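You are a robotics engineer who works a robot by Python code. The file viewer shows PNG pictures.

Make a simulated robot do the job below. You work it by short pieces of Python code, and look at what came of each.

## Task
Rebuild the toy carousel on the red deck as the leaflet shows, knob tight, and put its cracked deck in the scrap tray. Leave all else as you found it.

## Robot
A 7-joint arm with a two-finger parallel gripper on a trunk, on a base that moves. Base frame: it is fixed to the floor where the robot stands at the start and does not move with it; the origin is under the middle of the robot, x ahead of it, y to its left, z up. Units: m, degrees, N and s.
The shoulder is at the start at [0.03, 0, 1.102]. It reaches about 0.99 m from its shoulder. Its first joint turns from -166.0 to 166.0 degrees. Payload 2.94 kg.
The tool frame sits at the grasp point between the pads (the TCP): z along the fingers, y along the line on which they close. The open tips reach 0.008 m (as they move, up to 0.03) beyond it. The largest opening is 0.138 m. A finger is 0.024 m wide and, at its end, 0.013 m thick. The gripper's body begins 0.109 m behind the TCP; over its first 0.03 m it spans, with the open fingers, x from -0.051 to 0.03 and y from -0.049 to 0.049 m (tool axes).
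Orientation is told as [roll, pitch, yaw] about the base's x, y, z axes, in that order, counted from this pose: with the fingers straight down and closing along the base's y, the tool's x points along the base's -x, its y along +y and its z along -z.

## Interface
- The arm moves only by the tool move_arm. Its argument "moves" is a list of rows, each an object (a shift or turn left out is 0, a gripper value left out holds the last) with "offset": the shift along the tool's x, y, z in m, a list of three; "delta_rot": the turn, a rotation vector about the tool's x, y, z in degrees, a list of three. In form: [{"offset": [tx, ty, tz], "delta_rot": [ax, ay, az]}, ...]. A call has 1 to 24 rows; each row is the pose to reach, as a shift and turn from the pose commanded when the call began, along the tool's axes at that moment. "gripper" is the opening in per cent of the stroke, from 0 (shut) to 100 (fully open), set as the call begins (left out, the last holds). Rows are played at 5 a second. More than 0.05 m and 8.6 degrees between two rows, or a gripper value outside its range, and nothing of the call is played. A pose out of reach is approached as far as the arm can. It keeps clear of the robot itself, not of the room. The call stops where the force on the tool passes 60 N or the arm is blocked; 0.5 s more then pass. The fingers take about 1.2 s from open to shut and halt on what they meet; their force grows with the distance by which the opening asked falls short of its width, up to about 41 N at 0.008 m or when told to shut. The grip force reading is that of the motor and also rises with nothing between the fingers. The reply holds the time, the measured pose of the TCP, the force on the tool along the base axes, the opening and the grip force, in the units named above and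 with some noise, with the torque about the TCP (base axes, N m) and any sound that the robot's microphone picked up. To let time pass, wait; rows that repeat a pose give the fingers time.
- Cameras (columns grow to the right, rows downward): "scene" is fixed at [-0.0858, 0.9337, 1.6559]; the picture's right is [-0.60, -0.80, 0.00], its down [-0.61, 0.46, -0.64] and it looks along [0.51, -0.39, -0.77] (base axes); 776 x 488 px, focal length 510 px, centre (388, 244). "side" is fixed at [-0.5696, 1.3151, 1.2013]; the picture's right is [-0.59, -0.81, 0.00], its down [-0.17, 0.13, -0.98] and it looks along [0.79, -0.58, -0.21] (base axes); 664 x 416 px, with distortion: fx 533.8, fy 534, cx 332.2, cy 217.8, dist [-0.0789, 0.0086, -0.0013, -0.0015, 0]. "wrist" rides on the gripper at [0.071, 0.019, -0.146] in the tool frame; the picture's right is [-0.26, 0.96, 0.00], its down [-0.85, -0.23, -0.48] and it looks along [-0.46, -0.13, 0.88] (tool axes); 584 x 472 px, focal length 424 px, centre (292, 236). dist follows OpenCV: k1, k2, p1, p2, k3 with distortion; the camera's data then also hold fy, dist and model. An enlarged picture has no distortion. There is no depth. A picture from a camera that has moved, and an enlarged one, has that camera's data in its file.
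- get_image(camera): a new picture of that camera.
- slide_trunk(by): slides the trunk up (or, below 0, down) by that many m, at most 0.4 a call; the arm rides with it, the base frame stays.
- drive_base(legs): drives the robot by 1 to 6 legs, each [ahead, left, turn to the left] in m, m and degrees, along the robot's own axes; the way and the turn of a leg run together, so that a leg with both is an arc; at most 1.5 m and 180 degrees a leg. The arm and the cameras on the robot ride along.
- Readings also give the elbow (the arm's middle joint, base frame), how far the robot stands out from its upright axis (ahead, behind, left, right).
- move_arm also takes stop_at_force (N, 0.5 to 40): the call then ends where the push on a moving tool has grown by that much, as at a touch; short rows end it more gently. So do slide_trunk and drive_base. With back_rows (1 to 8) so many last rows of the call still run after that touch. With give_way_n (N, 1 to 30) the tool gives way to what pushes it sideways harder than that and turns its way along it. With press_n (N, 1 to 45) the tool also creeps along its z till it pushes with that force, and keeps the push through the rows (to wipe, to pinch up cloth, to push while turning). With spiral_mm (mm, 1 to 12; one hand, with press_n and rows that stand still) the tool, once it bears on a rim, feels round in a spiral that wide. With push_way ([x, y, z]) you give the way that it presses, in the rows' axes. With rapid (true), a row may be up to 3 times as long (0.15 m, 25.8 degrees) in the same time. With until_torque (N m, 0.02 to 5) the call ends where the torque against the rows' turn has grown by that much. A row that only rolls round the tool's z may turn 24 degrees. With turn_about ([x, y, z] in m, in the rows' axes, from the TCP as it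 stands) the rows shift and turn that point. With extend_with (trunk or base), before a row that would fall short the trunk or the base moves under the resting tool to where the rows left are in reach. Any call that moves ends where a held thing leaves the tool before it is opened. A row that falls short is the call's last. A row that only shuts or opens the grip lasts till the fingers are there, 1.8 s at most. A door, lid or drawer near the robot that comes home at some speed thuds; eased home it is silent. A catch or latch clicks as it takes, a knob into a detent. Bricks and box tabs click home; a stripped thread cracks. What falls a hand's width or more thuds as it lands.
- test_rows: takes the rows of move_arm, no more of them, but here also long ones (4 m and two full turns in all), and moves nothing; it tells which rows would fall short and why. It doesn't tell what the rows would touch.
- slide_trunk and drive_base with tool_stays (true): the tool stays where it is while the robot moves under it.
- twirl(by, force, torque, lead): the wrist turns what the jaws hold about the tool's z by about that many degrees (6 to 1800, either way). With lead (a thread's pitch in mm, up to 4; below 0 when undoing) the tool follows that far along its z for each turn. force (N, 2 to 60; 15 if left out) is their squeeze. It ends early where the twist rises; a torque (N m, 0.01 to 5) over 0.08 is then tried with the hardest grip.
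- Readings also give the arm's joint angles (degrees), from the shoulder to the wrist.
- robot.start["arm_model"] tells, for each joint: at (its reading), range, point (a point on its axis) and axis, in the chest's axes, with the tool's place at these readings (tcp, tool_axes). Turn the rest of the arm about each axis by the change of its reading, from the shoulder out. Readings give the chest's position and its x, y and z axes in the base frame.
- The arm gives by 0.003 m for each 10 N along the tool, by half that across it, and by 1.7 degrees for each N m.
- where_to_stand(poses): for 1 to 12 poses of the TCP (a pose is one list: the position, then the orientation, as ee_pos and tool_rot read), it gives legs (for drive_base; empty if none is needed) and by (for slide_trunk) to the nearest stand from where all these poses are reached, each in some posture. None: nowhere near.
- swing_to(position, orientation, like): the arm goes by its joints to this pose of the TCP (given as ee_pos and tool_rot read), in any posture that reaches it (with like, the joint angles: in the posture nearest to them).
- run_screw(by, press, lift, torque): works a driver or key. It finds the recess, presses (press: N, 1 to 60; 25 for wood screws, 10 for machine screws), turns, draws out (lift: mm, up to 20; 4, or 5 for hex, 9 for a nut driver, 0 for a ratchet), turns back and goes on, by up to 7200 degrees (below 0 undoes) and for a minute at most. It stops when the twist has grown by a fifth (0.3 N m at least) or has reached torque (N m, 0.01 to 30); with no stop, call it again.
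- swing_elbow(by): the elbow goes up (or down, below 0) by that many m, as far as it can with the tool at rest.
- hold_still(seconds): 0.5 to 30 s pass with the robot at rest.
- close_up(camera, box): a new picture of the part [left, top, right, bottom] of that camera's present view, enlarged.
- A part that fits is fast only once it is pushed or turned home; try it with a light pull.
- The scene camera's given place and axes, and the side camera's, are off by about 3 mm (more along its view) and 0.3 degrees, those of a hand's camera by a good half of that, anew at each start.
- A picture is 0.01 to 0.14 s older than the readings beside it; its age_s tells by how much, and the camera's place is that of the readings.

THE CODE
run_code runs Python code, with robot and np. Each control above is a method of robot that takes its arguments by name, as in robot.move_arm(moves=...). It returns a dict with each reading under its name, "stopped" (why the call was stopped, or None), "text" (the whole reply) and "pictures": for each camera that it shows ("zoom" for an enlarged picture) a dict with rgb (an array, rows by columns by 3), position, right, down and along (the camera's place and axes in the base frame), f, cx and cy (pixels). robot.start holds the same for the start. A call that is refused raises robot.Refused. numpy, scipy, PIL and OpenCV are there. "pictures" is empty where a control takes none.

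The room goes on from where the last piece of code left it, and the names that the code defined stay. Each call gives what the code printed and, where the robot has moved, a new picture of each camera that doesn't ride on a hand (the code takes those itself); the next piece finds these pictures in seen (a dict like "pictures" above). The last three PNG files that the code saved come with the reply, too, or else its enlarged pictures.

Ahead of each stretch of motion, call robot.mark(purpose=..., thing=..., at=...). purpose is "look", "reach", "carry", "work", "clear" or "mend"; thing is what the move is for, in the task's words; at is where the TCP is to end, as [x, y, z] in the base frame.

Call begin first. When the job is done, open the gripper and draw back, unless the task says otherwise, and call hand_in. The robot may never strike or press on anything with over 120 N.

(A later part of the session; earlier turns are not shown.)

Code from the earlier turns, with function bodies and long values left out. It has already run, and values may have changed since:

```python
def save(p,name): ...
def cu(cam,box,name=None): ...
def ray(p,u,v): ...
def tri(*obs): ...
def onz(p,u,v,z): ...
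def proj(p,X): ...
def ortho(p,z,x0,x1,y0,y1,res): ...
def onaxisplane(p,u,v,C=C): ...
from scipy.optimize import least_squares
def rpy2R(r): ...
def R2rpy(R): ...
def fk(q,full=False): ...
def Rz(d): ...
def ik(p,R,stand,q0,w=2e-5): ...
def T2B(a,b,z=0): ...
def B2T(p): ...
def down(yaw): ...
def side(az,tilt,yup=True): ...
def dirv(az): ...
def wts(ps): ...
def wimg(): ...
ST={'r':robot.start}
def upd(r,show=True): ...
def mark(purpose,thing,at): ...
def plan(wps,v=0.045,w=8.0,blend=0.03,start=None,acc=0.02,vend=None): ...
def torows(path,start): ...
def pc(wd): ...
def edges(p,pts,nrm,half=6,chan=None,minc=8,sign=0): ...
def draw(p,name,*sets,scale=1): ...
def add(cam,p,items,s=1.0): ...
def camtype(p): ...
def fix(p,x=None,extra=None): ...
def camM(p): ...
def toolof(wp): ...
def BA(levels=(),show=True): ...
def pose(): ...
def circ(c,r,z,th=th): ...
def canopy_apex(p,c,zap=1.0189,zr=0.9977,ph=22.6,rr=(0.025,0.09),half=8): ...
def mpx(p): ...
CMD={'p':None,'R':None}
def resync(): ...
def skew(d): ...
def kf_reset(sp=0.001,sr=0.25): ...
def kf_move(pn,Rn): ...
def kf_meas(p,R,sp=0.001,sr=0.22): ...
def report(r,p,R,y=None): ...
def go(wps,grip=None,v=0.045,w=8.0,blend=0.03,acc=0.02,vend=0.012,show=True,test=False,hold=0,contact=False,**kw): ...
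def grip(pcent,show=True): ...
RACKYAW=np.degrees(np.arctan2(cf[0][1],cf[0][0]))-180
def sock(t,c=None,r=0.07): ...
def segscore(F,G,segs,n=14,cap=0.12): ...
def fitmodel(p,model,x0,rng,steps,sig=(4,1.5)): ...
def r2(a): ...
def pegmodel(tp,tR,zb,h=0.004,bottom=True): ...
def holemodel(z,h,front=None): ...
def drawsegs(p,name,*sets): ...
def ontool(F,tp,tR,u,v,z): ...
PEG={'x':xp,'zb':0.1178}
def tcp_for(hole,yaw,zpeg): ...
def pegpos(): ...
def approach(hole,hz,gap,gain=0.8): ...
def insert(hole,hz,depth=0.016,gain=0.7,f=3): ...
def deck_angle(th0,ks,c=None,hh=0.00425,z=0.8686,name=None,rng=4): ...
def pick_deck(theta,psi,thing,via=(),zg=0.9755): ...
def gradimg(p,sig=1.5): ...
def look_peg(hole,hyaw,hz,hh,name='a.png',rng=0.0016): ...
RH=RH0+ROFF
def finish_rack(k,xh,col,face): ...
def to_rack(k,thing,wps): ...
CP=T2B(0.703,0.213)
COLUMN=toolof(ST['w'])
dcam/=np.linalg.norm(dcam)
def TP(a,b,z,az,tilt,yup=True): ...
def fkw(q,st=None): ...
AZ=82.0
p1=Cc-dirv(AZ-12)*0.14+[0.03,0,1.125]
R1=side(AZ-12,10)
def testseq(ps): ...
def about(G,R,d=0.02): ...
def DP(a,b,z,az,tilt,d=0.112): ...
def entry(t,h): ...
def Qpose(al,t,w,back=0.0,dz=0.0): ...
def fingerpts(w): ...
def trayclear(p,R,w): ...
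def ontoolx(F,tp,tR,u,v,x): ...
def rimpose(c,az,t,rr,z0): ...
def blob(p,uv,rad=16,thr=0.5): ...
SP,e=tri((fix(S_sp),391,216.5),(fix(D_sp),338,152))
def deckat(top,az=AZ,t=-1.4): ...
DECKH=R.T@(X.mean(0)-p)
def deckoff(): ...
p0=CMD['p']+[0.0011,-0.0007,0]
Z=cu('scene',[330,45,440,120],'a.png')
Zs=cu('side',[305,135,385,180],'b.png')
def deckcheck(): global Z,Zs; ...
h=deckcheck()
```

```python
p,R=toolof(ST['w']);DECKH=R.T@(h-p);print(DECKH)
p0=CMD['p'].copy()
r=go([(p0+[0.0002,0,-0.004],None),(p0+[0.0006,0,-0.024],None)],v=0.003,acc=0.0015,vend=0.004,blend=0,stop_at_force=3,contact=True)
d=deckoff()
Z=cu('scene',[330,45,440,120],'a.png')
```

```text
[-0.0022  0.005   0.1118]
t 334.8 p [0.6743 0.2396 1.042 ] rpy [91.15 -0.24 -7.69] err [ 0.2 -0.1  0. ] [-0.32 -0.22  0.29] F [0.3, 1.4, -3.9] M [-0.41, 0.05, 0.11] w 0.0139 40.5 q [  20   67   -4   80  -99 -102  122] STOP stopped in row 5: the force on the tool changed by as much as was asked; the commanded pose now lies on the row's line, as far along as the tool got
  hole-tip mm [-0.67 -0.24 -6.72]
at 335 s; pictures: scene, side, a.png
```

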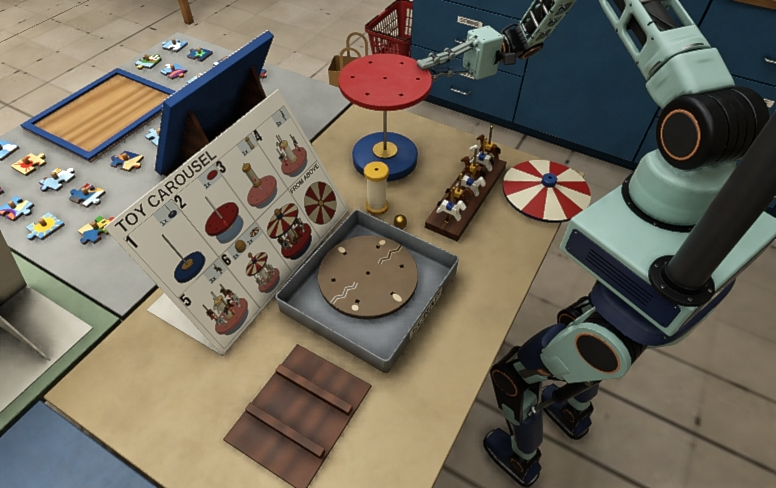

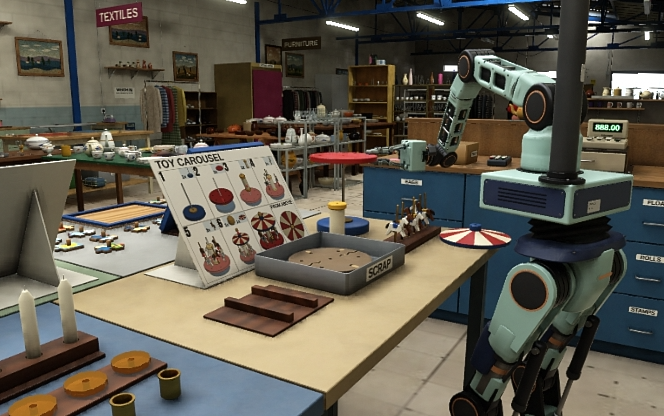

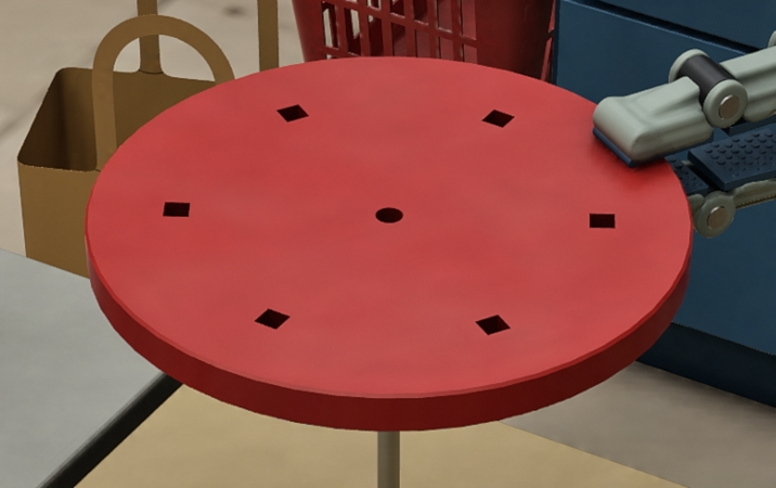

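```python
G=CMD['p']+CMD['R']@[0,0,0.02]+[0.0007,0.0004,0];AZ2=R2rpy(CMD['R'])[2]+90
r=go([about([G[0],G[1],1.02],side(AZ2,-1.0)),about([G[0],G[1],0.88],side(AZ2,-0.8))],v=0.014,acc=0.004,vend=0.005,contact=True)
d=deckoff()
Zs=cu('side',[305,190,400,245],'a.png');Z=cu('scene',[330,95,470,190],'b.png')
```

```text
t 338.2 p [0.6762 0.2409 0.8784] rpy [90.76 -0.2  -7.9 ] err [ 1.5  0.7 -1.4] [-0.07 -0.19  0.08] F [-0.8, 0.4, -2.6] M [-0.24, 0.03, 0.1] w 0.0139 40.9 q [  20   91   -4   58  -98 -101  119] 
  hole-tip mm [   1.71    1.   -171.13]
at 338 s; pictures: scene, side, a.png, b.png
```

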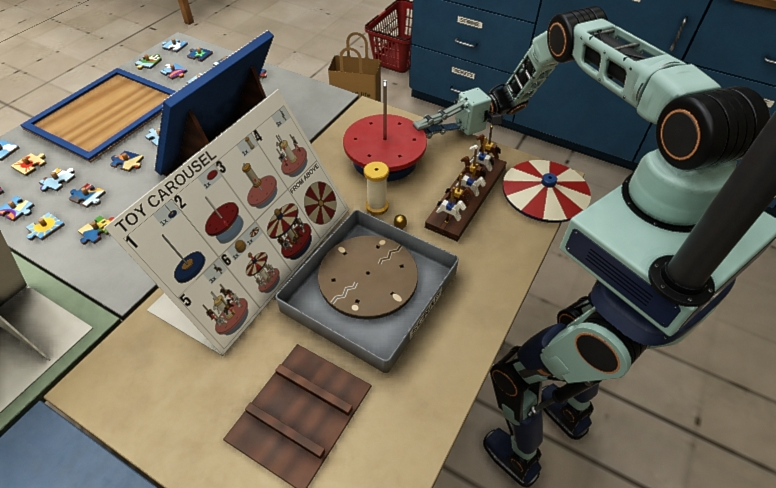

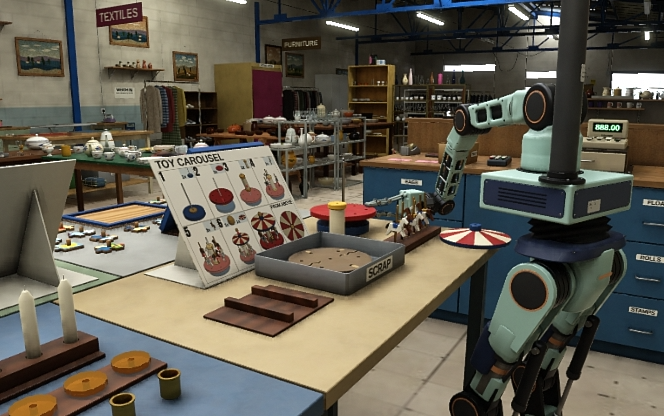

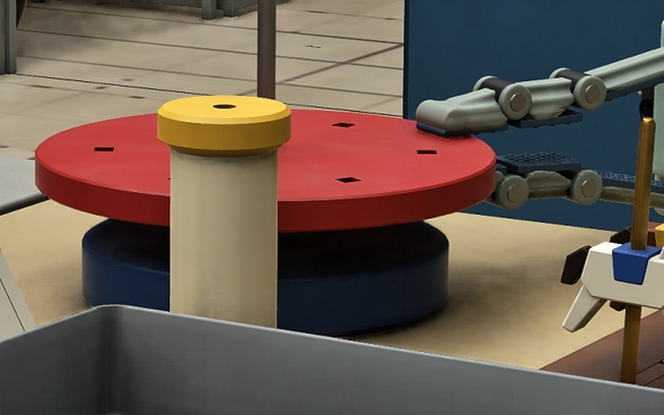

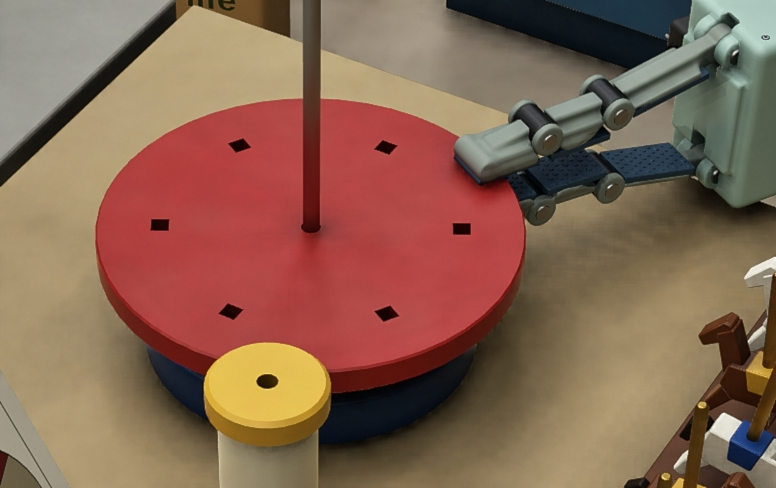

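```python
G=CMD['p']+CMD['R']@[0,0,0.02]
r=go([about([G[0],G[1],0.8725],side(AZ2,0.5)),about([G[0],G[1],0.8650],side(AZ2,3.3))],v=0.004,w=1.2,acc=0.003,vend=0.002,contact=True)
d=deckoff()
mark('clear','red deck',CMD['p']-dirv(AZ2)*0.04+[0,0,0.01])
r=grip(pc(0.028))
Zs=cu('side',[305,190,400,245],'a.png');Zw=cu('wrist',[190,90,380,290],'b.png')
```

```text
t 339.5 p [0.6758 0.2398 0.8684] rpy [87.53 -0.16 -7.89] err [ 0.9 -0.4  2.3] [ 0.8  -0.27  0.09] F [-0.7, 1.4, 0.9] M [0.27, 0.01, 0.03] w 0.0139 40.6 q [ 20  90  -6  59 -98 -98 119] 
  hole-tip mm [   1.28    0.09 -187.36]
t 340.4 p [0.6759 0.2402 0.8666] rpy [87.42 -0.14 -8.  ] F [-0.26, 0.26, -0.3] M [-0.01, -0.01, -0.02] w 0.0288 0.1 q [ 20  90  -6  60 -99 -98 119]
at 340 s; pictures: scene, side, a.png, b.png
```

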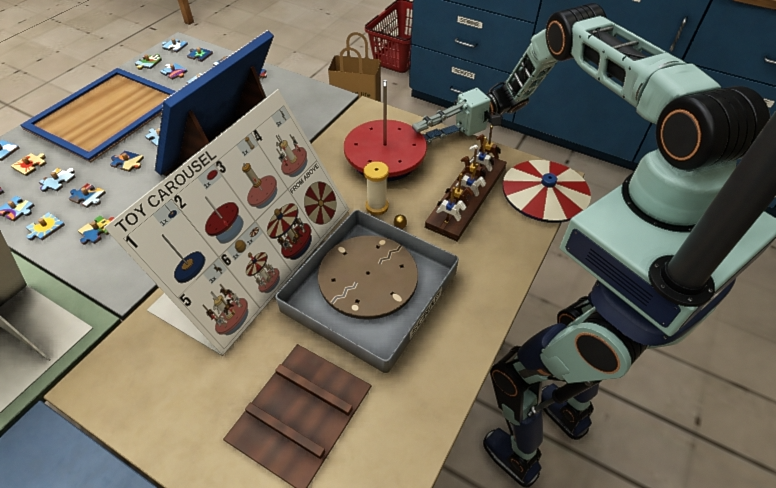

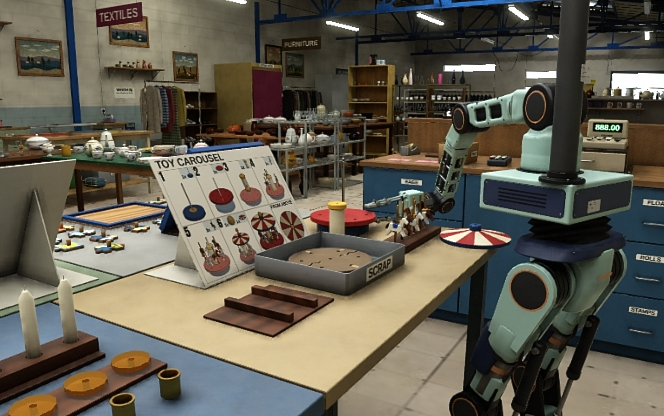

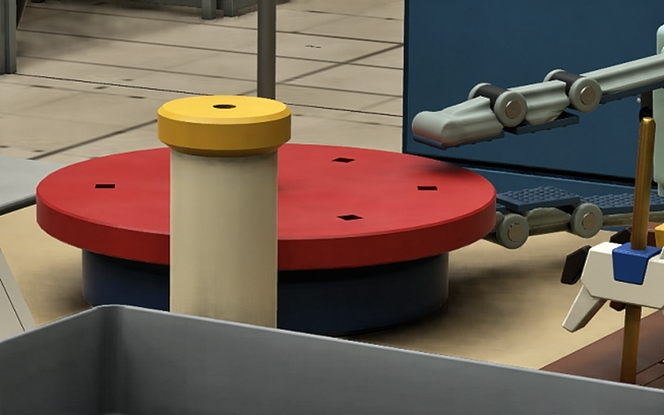

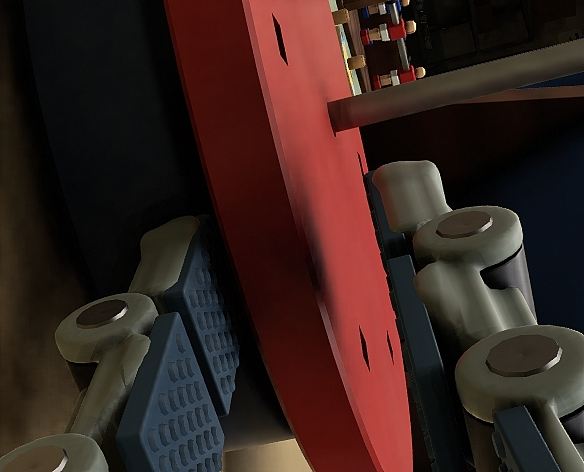

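```python
p=CMD['p']
r=go([(p-dirv(AZ2)*0.035+[0,0,0.002],side(AZ2,4)),(p-dirv(AZ2)*0.04+[0,0,0.09],side(AZ,6)),(p1,R1)],acc=0.008,vend=0.02,blend=0.012)
cp_,cR=COLUMN;mark('reach','column',cp_)
p2=np.array([CP[0]+0.02,CP[1]-0.03,1.125]);R2=down(-60)
r=upd(robot.swing_to(position=[float(x) for x in p2],orientation=[float(x) for x in R2rpy(R2)],like=[-35,28,-12,85,6,67,83]))
CMD.update(p=p2,R=R2,P=np.diag([0.001**2]*3+[np.radians(0.2)**2]*3));print(kf_meas(*pose()))
x=deck_angle(51,[0,1,2,3,4,5],c=SP[:2]+[0.0005,0],z=0.869,name='a.png')
S_c=cu('scene',[355,155,400,215],'b.png');D_c=cu('side',[318,195,358,235],'c.png')
print(proj(fix(S_c),[*cp_[:2],0.9335]),proj(fix(D_c),[*cp_[:2],0.9335]))
```

```text
t 343.1 p [0.6735 0.2217 1.1254] rpy [ 79.97   0.18 -20.17] err [0.3 2.2 0.4] [ 0.03  0.18 -0.17] F [0.8, -0.4, 0.3] M [0.03, -0.01, -0.01] w 0.0288 0.0 q [ 17  45 -12  98 -95 -91 127] 
t 347.2 pos [0.5924, 0.4307, 1.1251] rot [0.1, 0.0, -60.1] F [-0.2, 0.0, 0.7] M [0.0, 0.0, -0.06] w 0.0281 gf 0.2 q [-34.8, 28.2, -11.5, 84.8, 5.8, 67.5, 82.7]  
[-0.0002  0.0012  0.0001 -0.0008 -0.0014 -0.0016]
deck [ 0.6916  0.3503 52.7481] 0.95
[381.7747 122.2981] [324.9379  92.3287]
at 347 s; pictures: scene, side, a.png, b.png, c.png
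```

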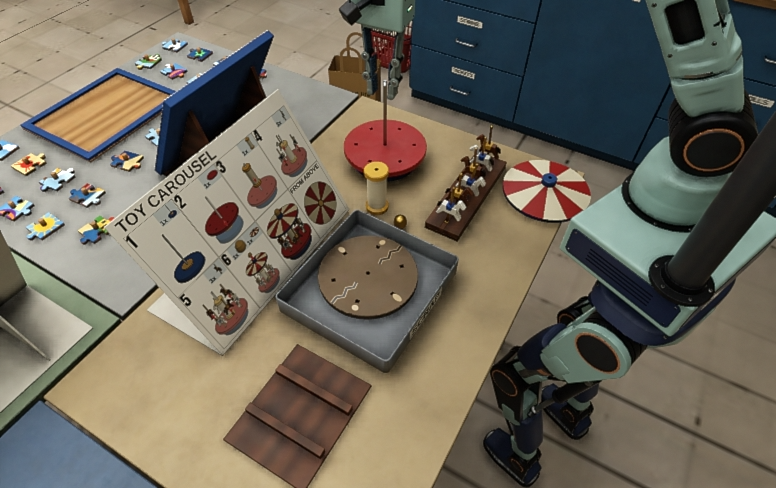

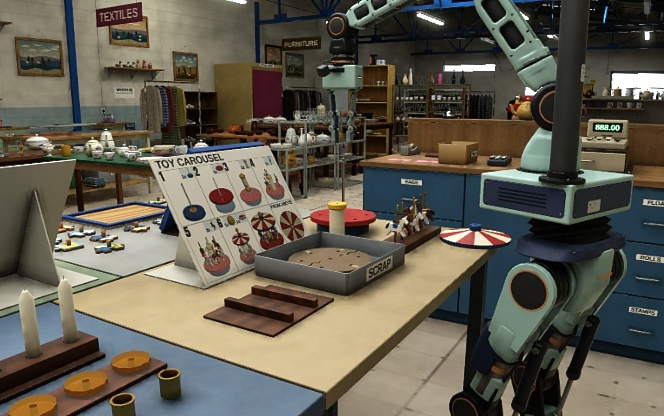

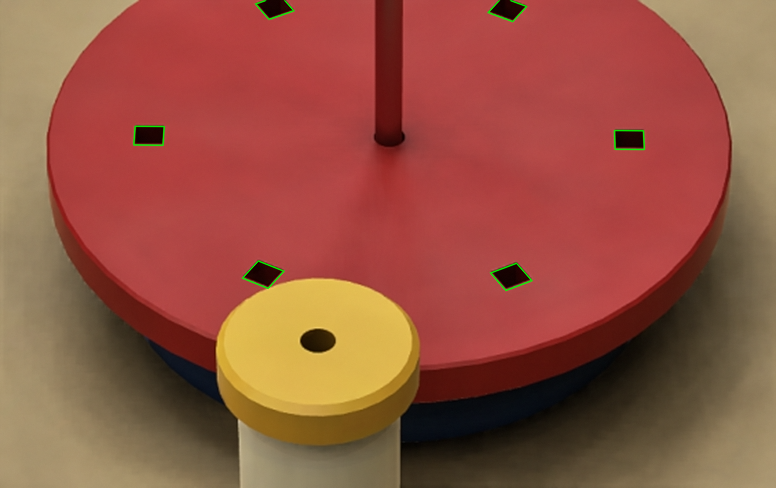

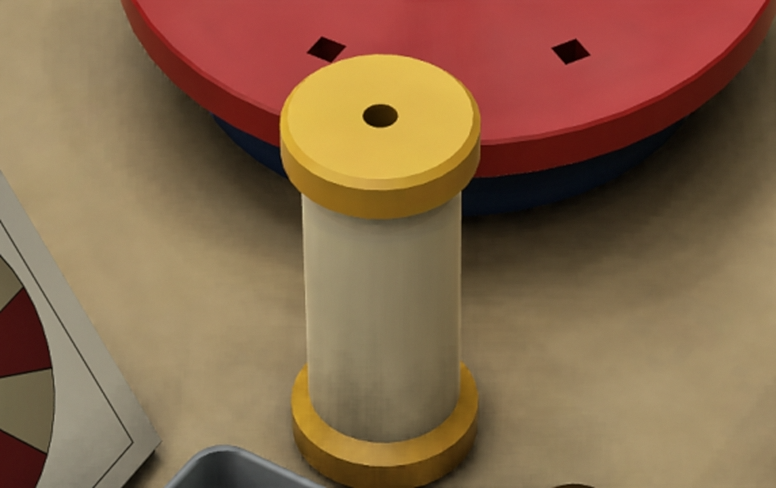

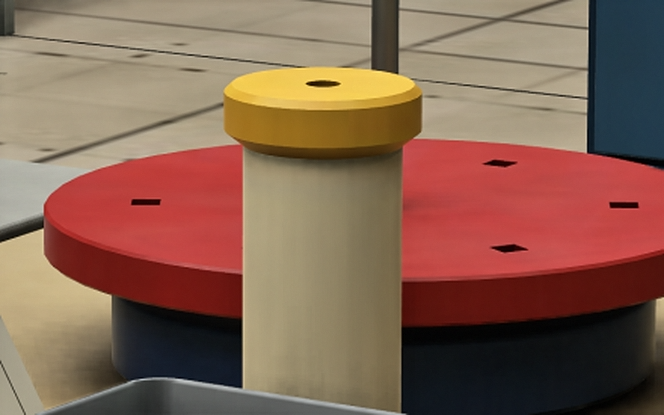

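```python
CT,e=tri((fix(S_c),380,115.5),(fix(D_c),323,83.5));print(CT,e)
S_sp=cu('scene',[365,70,405,95],'a.png');D_sp=cu('side',[328,152,358,171],'b.png')
r=go([([CT[0],CT[1],1.03],down(-67)),([CT[0],CT[1],0.9455],down(-67))],grip=pc(0.066),vend=0.005,hold=1)
Z=cu('wrist',[170,60,420,310],'c.png')
```

```text
[0.5721 0.4623 0.9358] [0.0, 0.0]
t 349.5 p [0.5712 0.4631 0.9467] rpy [  0.04   0.14 -66.95] err [-0.9  0.8  1.2] [0.15 0.01 0.05] F [-0.2, 0.9, -0.4] M [0.01, 0.0, -0.02] w 0.0655 0.1 q [-38  42 -10  94  10  45  91]
at 350 s; pictures: scene, side, a.png, b.png, c.png
```

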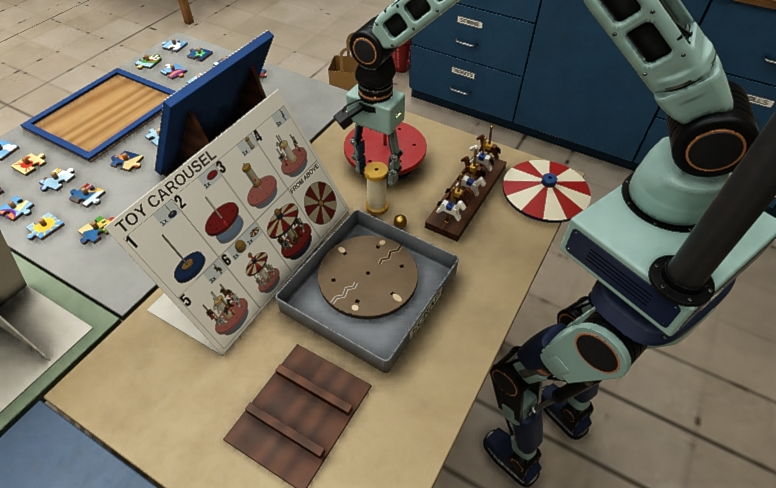

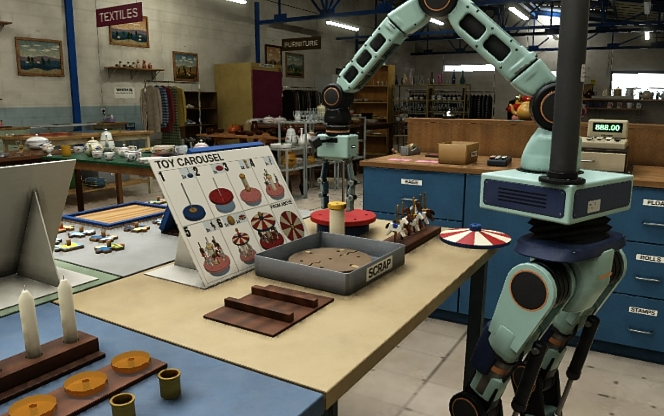

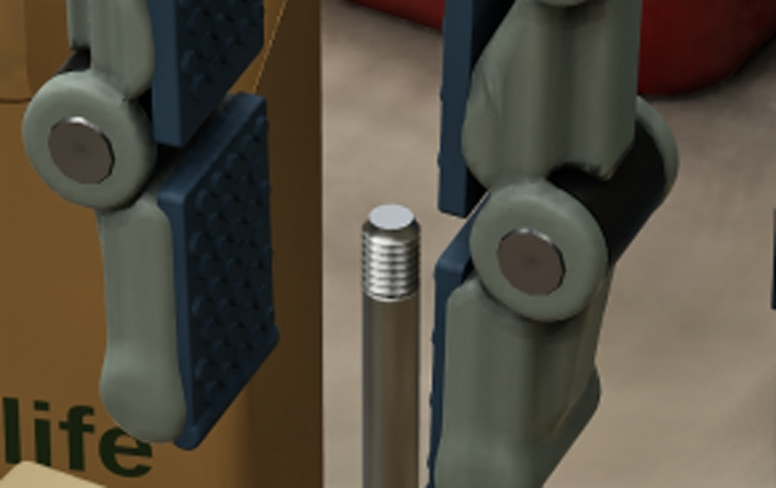

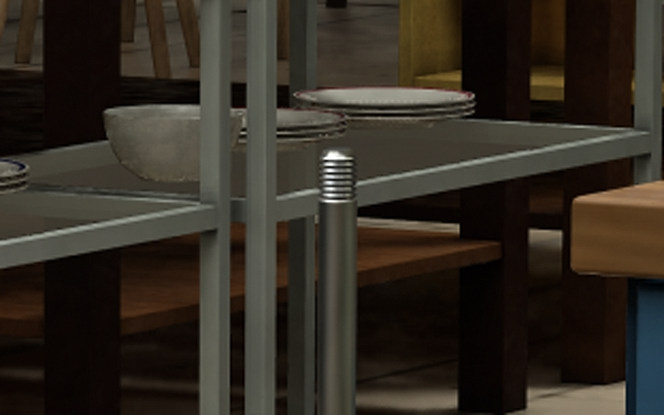

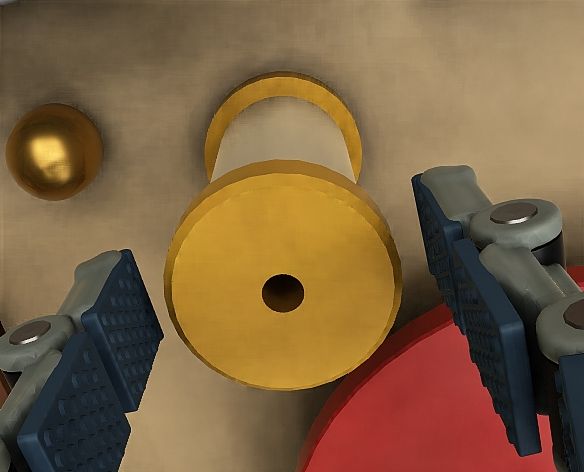

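```python
r=grip(0);p,R=toolof(ST['w']);e=R.T@(np.r_[CT[:2],0.818]-p);COLB=np.array([e[0],0,e[2]]);print(e)
R=down(-67);hp=SP+[0,0,0.007]-R@COLB
mark('carry','column',[hp[0],hp[1],0.997])
r=go([([CT[0],CT[1],1.06],None),([0.62,0.415,1.195],None),(hp+[0,0,0.02],R),(hp,R)],acc=0.012,vend=0.005,hold=2,blend=0.035)
Z=cu('scene',[355,55,415,95],'a.png');Zs=cu('side',[323,140,363,168],'b.png');Zw=cu('wrist',[235,85,345,175],'c.png')
```

```text
t 350.6 p [0.5713 0.4631 0.9469] rpy [  0.05   0.16 -66.95] F [-0.2, 0.36, -0.13] M [-0.02, -0.01, -0.03] w 0.0516 39.8 q [-38  42 -10  94  10  45  91] 
[-0.0014  0.0003  0.1289]
t 354.1 p [0.6929 0.3522 1.1778] rpy [  0.1    0.17 -66.9 ] err [ 1.3  0.6 -0.1] [ 0.19 -0.03  0.1 ] F [0.14, -0.22, -1.34] M [0.01, 0.02, -0.01] w 0.0516 40.0 q [-23  38 -14  60   9  83  78]
at 354 s; pictures: scene, side, a.png, b.png, c.png
```

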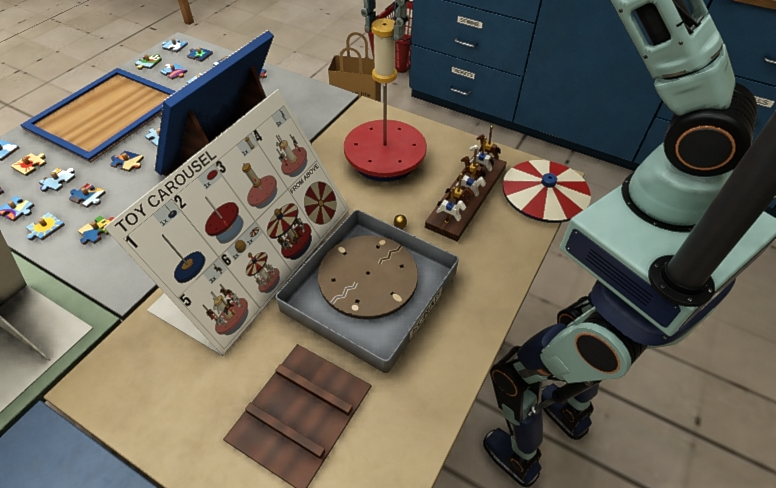

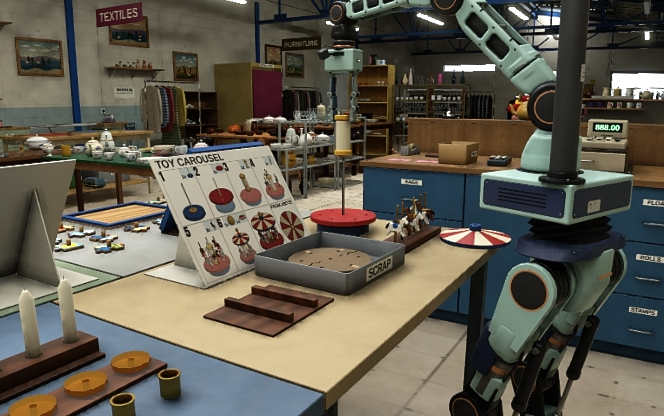

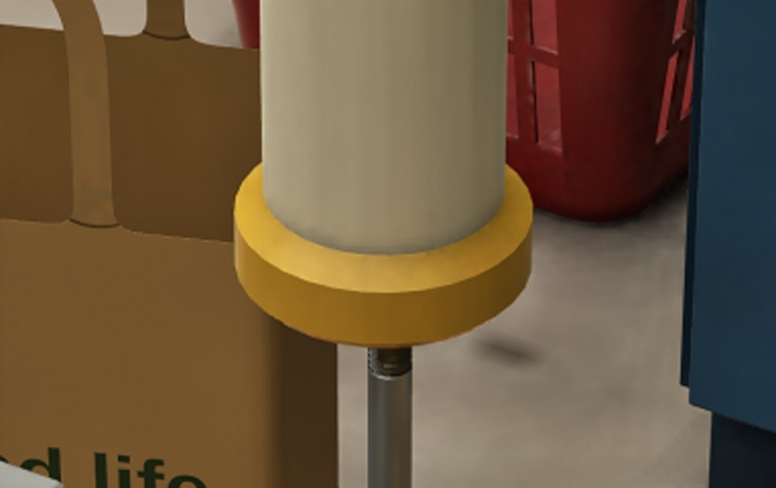

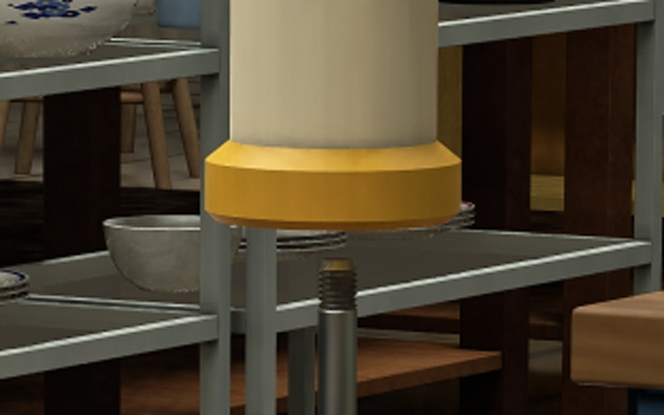

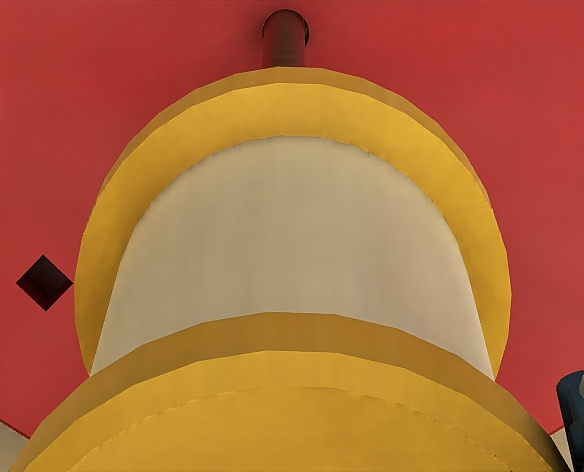

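```python
def circmodel(rr,zoff,a0,a1,n=10):
    def m(x):
        a=np.radians(np.linspace(a0,a1,n+1));P=np.stack([x[0]+rr*np.cos(a),x[1]+rr*np.sin(a),np.full(n+1,x[2]+zoff)],1)
        return [(P[i],P[i+1],1.) for i in range(n)]
    return m
Fr,e=tri((fix(Z),383.5,293),(fix(Zs),333.5,171));cb=Fr-np.r_[dcam*0.026,0];print(Fr,e,cb,(cb-SP)*1000)
p,R=toolof(ST['w']);print('pred',p+R@COLB,(p+R@COLB-SP)*1000)
m=circmodel(0.026,0,113-90,113+90);x,sc=fitmodel(Zw,m,cb,[0.002,0.002,0],[0.0004,0.0004,1e-7]);print('wrist',x,sc,(x-SP)*1000)
_=drawsegs(Zw,'a.png',m(x))
print('bottom',onaxisplane(fix(Zs),333,230,cb[:2]+dcam*0.024))
```

```text
[0.6717 0.3671 1.0628] [0.0, 0.0] [0.6923 0.3513 1.0628] [ 0.2589  1.0001 20.8461]
pred [0.6935 0.3513 1.0489] [1.3975 1.0716 6.9139]
wrist [0.6927 0.3531 1.0628] 0.6117137006277286 [ 0.6313  2.8519 20.8461]
bottom (-0.0, 1.0509)
at 354 s; pictures: a.png
```

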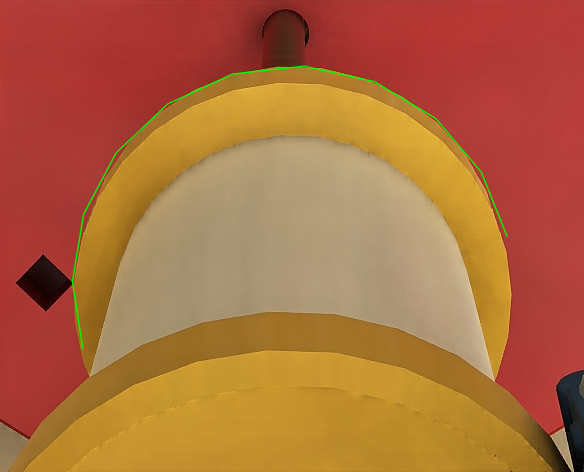

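```python
F=fix(Zw);P=np.array([onz(F,*uv,1.0615)[:2] for uv in [(75,290),(511,290),(293,83),(140,143),(445,143)]])
s=least_squares(lambda x:np.linalg.norm(P-x,axis=1)-0.0259,cb[:2]);print((s.x-SP[:2])*1000,s.fun*1000)
est=np.r_[(s.x+cb[:2])/2,1.0503];COLB=R.T@(est-p);print(COLB,(est-SP)*1000)
def off(V):
    p,R=toolof(ST['w']);d=p+R@V-SP;print('  off mm',(d*1000).round(2),'cmd off',((CMD['p']+CMD['R']@V-SP)*1000).round(2));return d
d=off(COLB);dc=CMD['p']+CMD['R']@COLB-SP
corr=-(0.5*d+0.5*dc)[:2]
r=go([(CMD['p']+np.r_[corr,-0.002],None),(CMD['p']+np.r_[corr,0.0025-d[2]],None)],v=0.0015,acc=0.0015,vend=0.0015,hold=1,blend=0)
d=off(COLB)
```

```text
[0.9579 0.9519] [ 0.0729  0.0979 -0.0918  0.0719  0.0354]
[-0.0012 -0.0008  0.1275] [0.6084 0.976  8.3447]
  off mm [0.61 0.98 8.34] cmd off [-0.36  0.18  8.35]
t 355.4 p [0.6917 0.35   1.1721] rpy [  0.1    0.1  -66.95] err [-0.2 -1.1  0.2] [ 0.1  -0.07 -0.  ] F [0.3, -0.3, -1.4] M [0.0, -0.01, -0.03] w 0.0516 39.6 q [-23  38 -14  60   9  82  78] 
  off mm [-0.51 -1.33  2.73] cmd off [-0.52 -0.66  2.55]
at 355 s; pictures: scene, side
```

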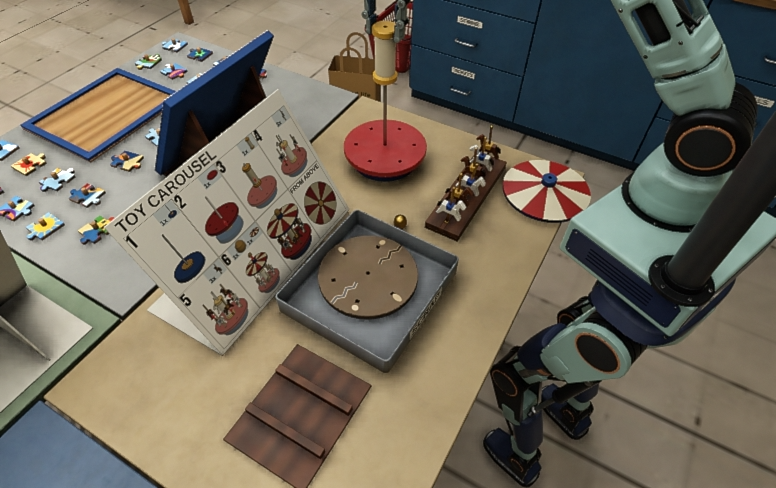

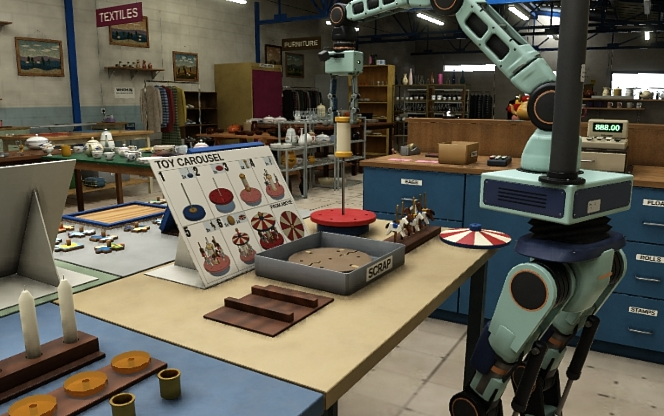

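```python
p0=CMD['p']+[0.0005,0.0008,0]
r=go([(p0+[0,0,-0.001],None),(p0+[0,0,-0.022],None)],v=0.002,acc=0.0008,vend=0.003,blend=0,stop_at_force=4,contact=True)
d=off(COLB)
```

```text
t 358.4 p [0.6925 0.3508 1.1495] rpy [ -0.08   0.08 -66.84] err [ 0.2 -0.8 -0.4] [-0.02  0.11  0.12] F [-1.6, -0.3, -1.0] M [-0.03, 0.11, -0.02] w 0.0516 40.5 q [-23  39 -14  63   9  79  78] 
  off mm [ -0.04  -0.72 -19.89] cmd off [ -0.02   0.12 -19.46]
at 358 s; pictures: scene, side
```

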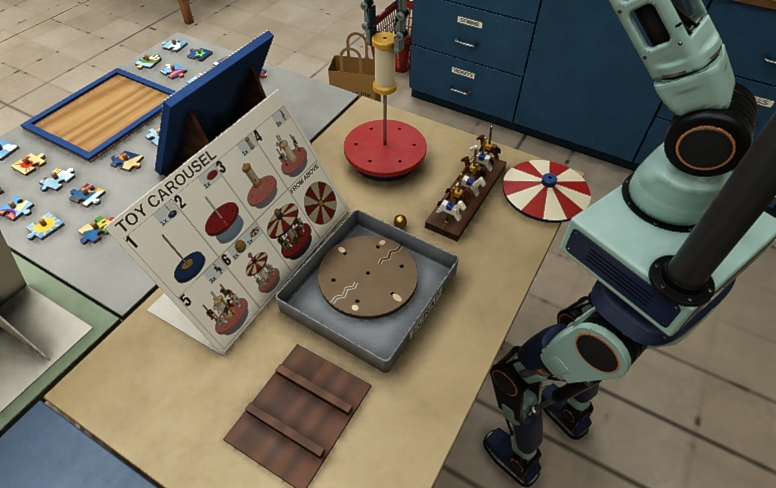

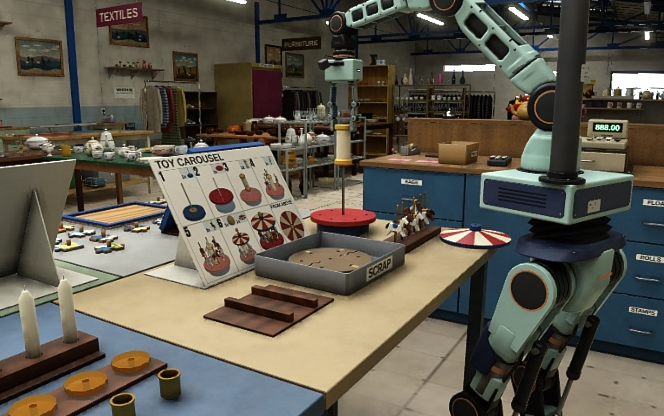

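```python
p0=CMD['p']+[-0.0003,0.0002,0]
r=go([([p0[0],p0[1],1.005],None)],v=0.018,acc=0.006,vend=0.005,contact=True)
r=go([([p0[0],p0[1],0.991],None)],v=0.002,acc=0.002,vend=0.002,stop_at_force=4,contact=True)
mark('clear','column',[p0[0],p0[1],1.08])
r=grip(pc(0.066))
SR=cu('scene',[425,125,515,235],'a.png');DR=cu('side',[382,192,442,247],'b.png');Zs=cu('side',[303,165,383,240],'c.png')
```

```text
t 361.1 p [0.6903 0.3515 1.0053] rpy [ -0.03   0.13 -66.99] err [-1.7 -0.4  0.3] [ 0.05  0.08 -0.03] F [-2.6, -0.1, 0.0] M [-0.01, 0.08, 0.0] w 0.0516 40.1 q [-23  46 -12  75  11  60  76] 
t 362.9 p [0.6915 0.3513 0.9961] rpy [  0.04   0.29 -66.92] err [-0.5 -0.5 -0. ] [0.22 0.08 0.05] F [-3.0, 0.9, -1.9] M [0.01, 0.01, 0.02] w 0.0516 39.9 q [-23  47 -12  75  11  59  76] STOP stopped in row 7: the force on the tool changed by as much as was asked; the commanded pose now lies on the row's line, as far along as the tool got
t 363.6 p [0.6936 0.3511 0.9965] rpy [  0.07   0.25 -66.95] F [-1.5, 0.08, -0.3] M [0.01, 0.0, 0.0] w 0.0655 0.2 q [-23  47 -12  75  11  59  76]
at 364 s; pictures: scene, side, a.png, b.png, c.png
```

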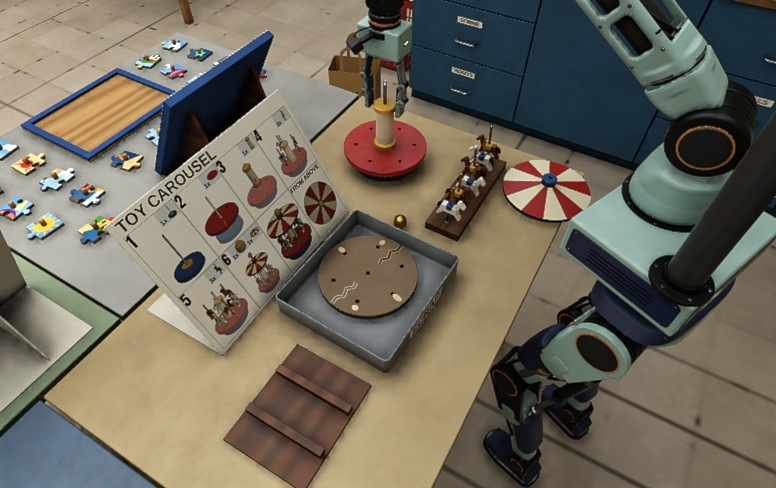

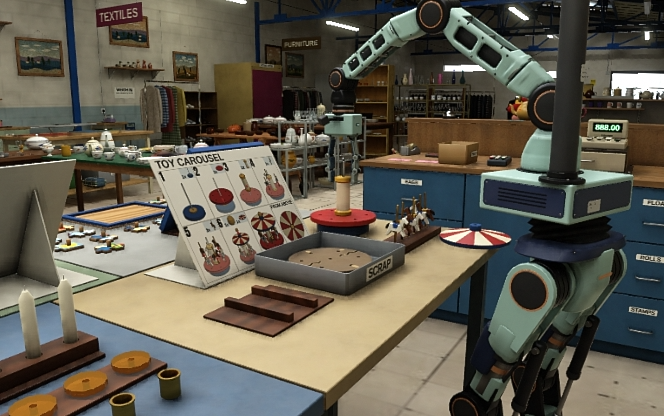

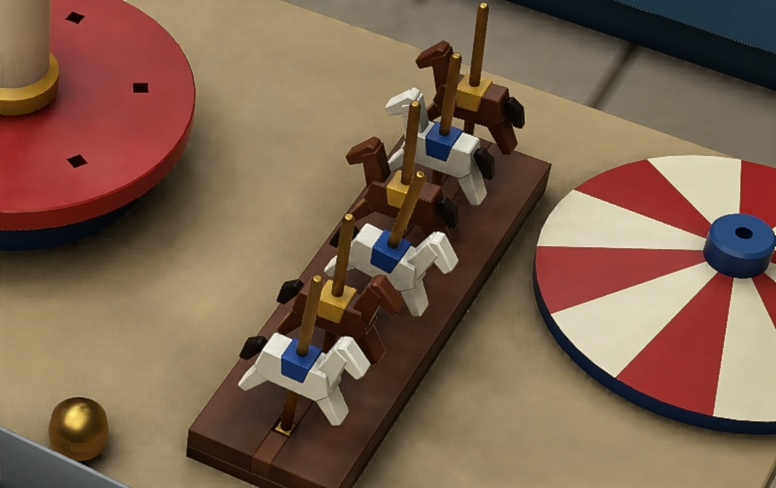

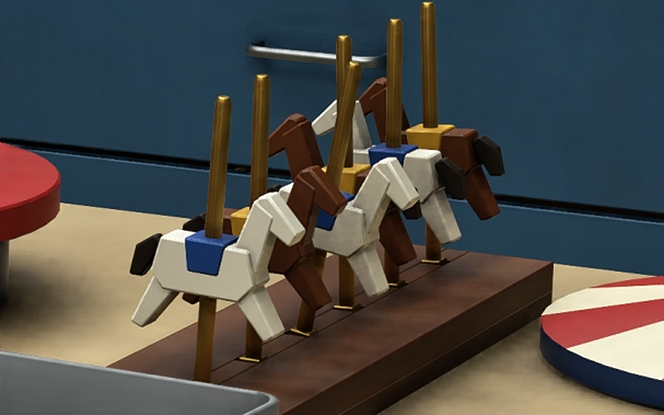

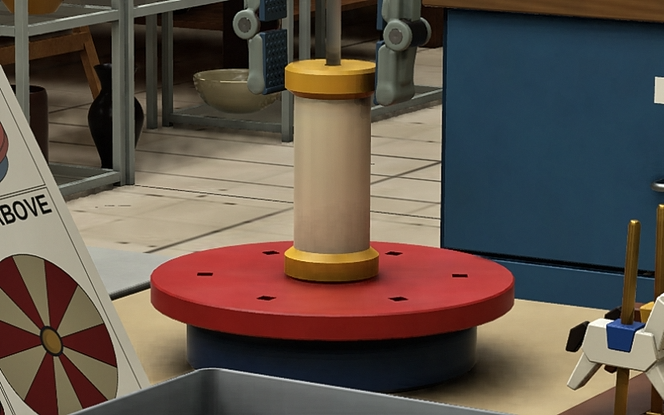

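```python
ts=[((484,5),(428,3)),((457,55),(395,20)),((415,102),(344,37)),((420,173),(355,64)),((349,215),(262,75)),((317,278),(223,97))]
RT=np.array([tri((fix(SR),*a),(fix(DR),*b))[0] for a,b in ts])
for k in range(6): print(k,RT[k],'lean a,b mm',(B2T(RT[k]-np.r_[RH[k],0])[:2]*1000).round(1))
x=deck_angle(52.75,[0,1,2,3],c=SP[:2],z=0.869);DC=x[:2].copy();DA=x[2]
def pick_rack(k,thing,via=(),zg=0.9465):
    s=RH[k];mark('reach',thing,[*s,zg])
    wp=list(via)+[([*s,0.995],down(RACKYAW)),([*s,zg],down(RACKYAW))]
    r=go(wp,acc=0.012,vend=0.005,hold=1,blend=0.02,grip=pc(0.042) if ST['r']['grip_width']<0.05 else None)
    p,R=toolof(ST['w']);e=R.T@(np.r_[s,p[2]]-p)
    if abs(e[1])>0.002 or abs(e[0])>0.003:
        go([(CMD['p']+0.6*R@e,None)],grip=pc(0.036),v=0.002,acc=0.002,vend=0.002)
    r=grip(0);p,R=toolof(ST['w']);PEG['zb']=p[2]-(RT[k,2]-0.1158)
    Z=cu('wrist',[262,118,322,166]);pm=pegmodel(p,R,PEG['zb'],bottom=False);xp,sc=fitmodel(Z,pm,[*(R.T@(np.r_[s,p[2]]-p))[:2],0],[0.002,0.002,3],[0.0004,0.0004,3]);PEG['x']=xp
    drawsegs(Z,'b.png',pm(xp));print('in hand',xp,round(sc,2),PEG['zb']);return r
p=CMD['p']
pick_rack(1,'white horse',via=[([p[0],p[1],1.085],None),([0.62,0.29,1.08],None)])
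```

```text
0 [0.5274 0.1719 0.9432] lean a,b mm [7.9 0.6]
1 [0.5063 0.2115 0.9433] lean a,b mm [3.9 0.1]
2 [0.4923 0.2528 0.9429] lean a,b mm [ 7.2 -1.4]
3 [0.4534 0.2859 0.9419] lean a,b mm [-15.7  -1.2]
4 [0.4505 0.3345 0.9435] lean a,b mm [ 0.6 -0.2]
5 [0.4277 0.3746 0.9436] lean a,b mm [-4.7  0.5]
deck [ 0.692   0.35   52.7534] 1.0
t 367.1 p [0.505  0.2103 0.9478] rpy [ -0.13  -0.08 -66.98] err [2.2 0.4 1.3] [-0.12  0.08  0.01] F [0.8, 0.3, -0.6] M [0.01, 0.0, 0.01] w 0.0655 0.0 q [-15  26 -14 125  12  30  60] 
t 368.0 p [0.5024 0.2089 0.9489] rpy [ -0.14  -0.06 -66.95] err [ 0.2 -0.8  1.4] [-0.09  0.12  0.01] F [0.3, 0.1, -0.5] M [0.0, 0.03, -0.02] w 0.0357 0.1 q [-15  26 -14 125  12  30  59] 
t 369.4 p [0.5024 0.2089 0.9488] rpy [ -0.14  -0.06 -66.95] F [-0.29, 0.12, -0.01] M [0.01, 0.0, 0.04] w 0.006 39.6 q [-15  26 -14 125  12  30  59] 
in hand [-0.0003 -0.0001  0.871 ] 0.94 0.12133254176216124
at 369 s; pictures: scene, side, b.png
```

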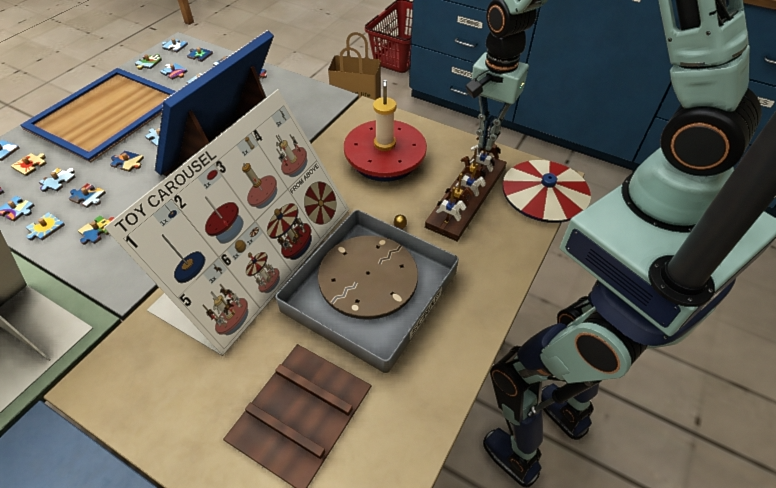

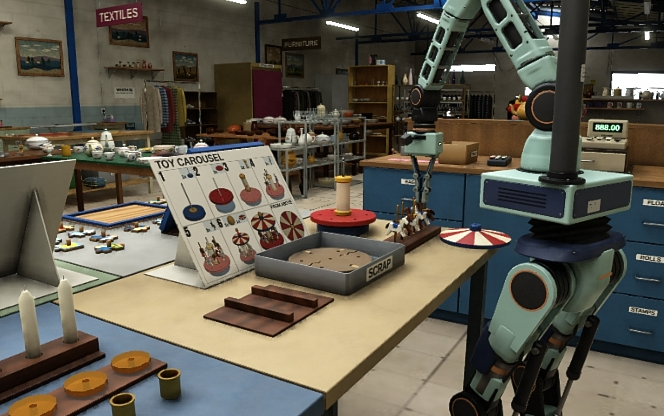

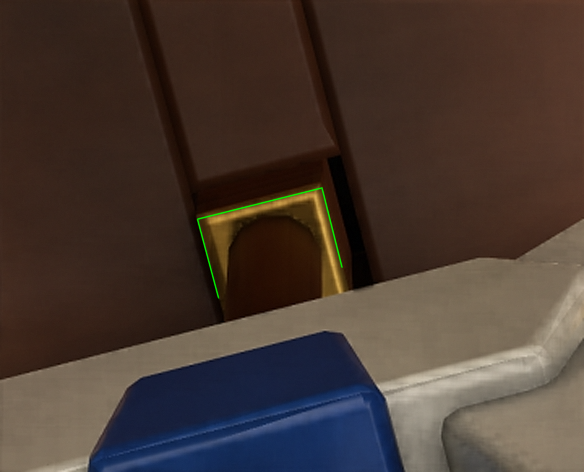

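```python
Z=cu('scene',[338,115,432,187]);Zs=cu('side',[305,200,381,242]);X=[]
for k in (0,1,2,3):
    g=np.r_[sock(DA+60*k,DC),0.869];X.append(tri((fix(Z),*blob(Z,proj(fix(Z),g),20)),(fix(Zs),*blob(Zs,proj(fix(Zs),g),20)))[0])
X=np.array(X);print(X);DZ=X[:,2].mean()
def to_deck(theta,psi,thing,wps,gap=0.006):
    PEG['x'][2]=0;s=sock(theta,DC)
    tp,tR=tcp_for(s,psi,DZ+gap);mark('carry',thing,[tp[0],tp[1],tp[2]-gap-0.0105])
    r=go(list(wps)+[(tp+[0,0,0.025],tR),(tp,tR)],acc=0.007,vend=0.004,hold=3,blend=0.02)
    return look_peg(s,psi,DZ,0.00425)
p=CMD['p']
xh,pw=to_deck(DA+240,DA-120,'white horse',[(p+[0,0,0.05],None),([0.57,0.237,1.025],None),([0.66,0.265,1.025],None)])
Zs=cu('scene',[385,110,435,160],'b.png')
```

```text
[[0.7335 0.4062 0.8697]
 [0.6642 0.4151 0.8697]
 [0.6219 0.3595 0.8697]
 [0.649  0.2948 0.8696]]
t 373.3 p [0.7186 0.2854 0.9955] rpy [ -0.22  -0.01 -67.44] err [-0.4 -0.4 -1.5] [-0.09  0.2  -0.19] F [-0.04, -0.22, 0.04] M [0.02, -0.06, -0.03] w 0.006 39.8 q [-17  49 -13  71  11  61  70] 
peg [-0.0002 -0.0005  0.5083] 0.83 hole [  0.7175   0.2849 -67.3221] 0.99 vs prior [-1.6 -0.5] peg-hole mm [ 0.35 -0.05] gap 0.0045 yaw diff -0.6
at 373 s; pictures: scene, side, a.png, b.png
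```

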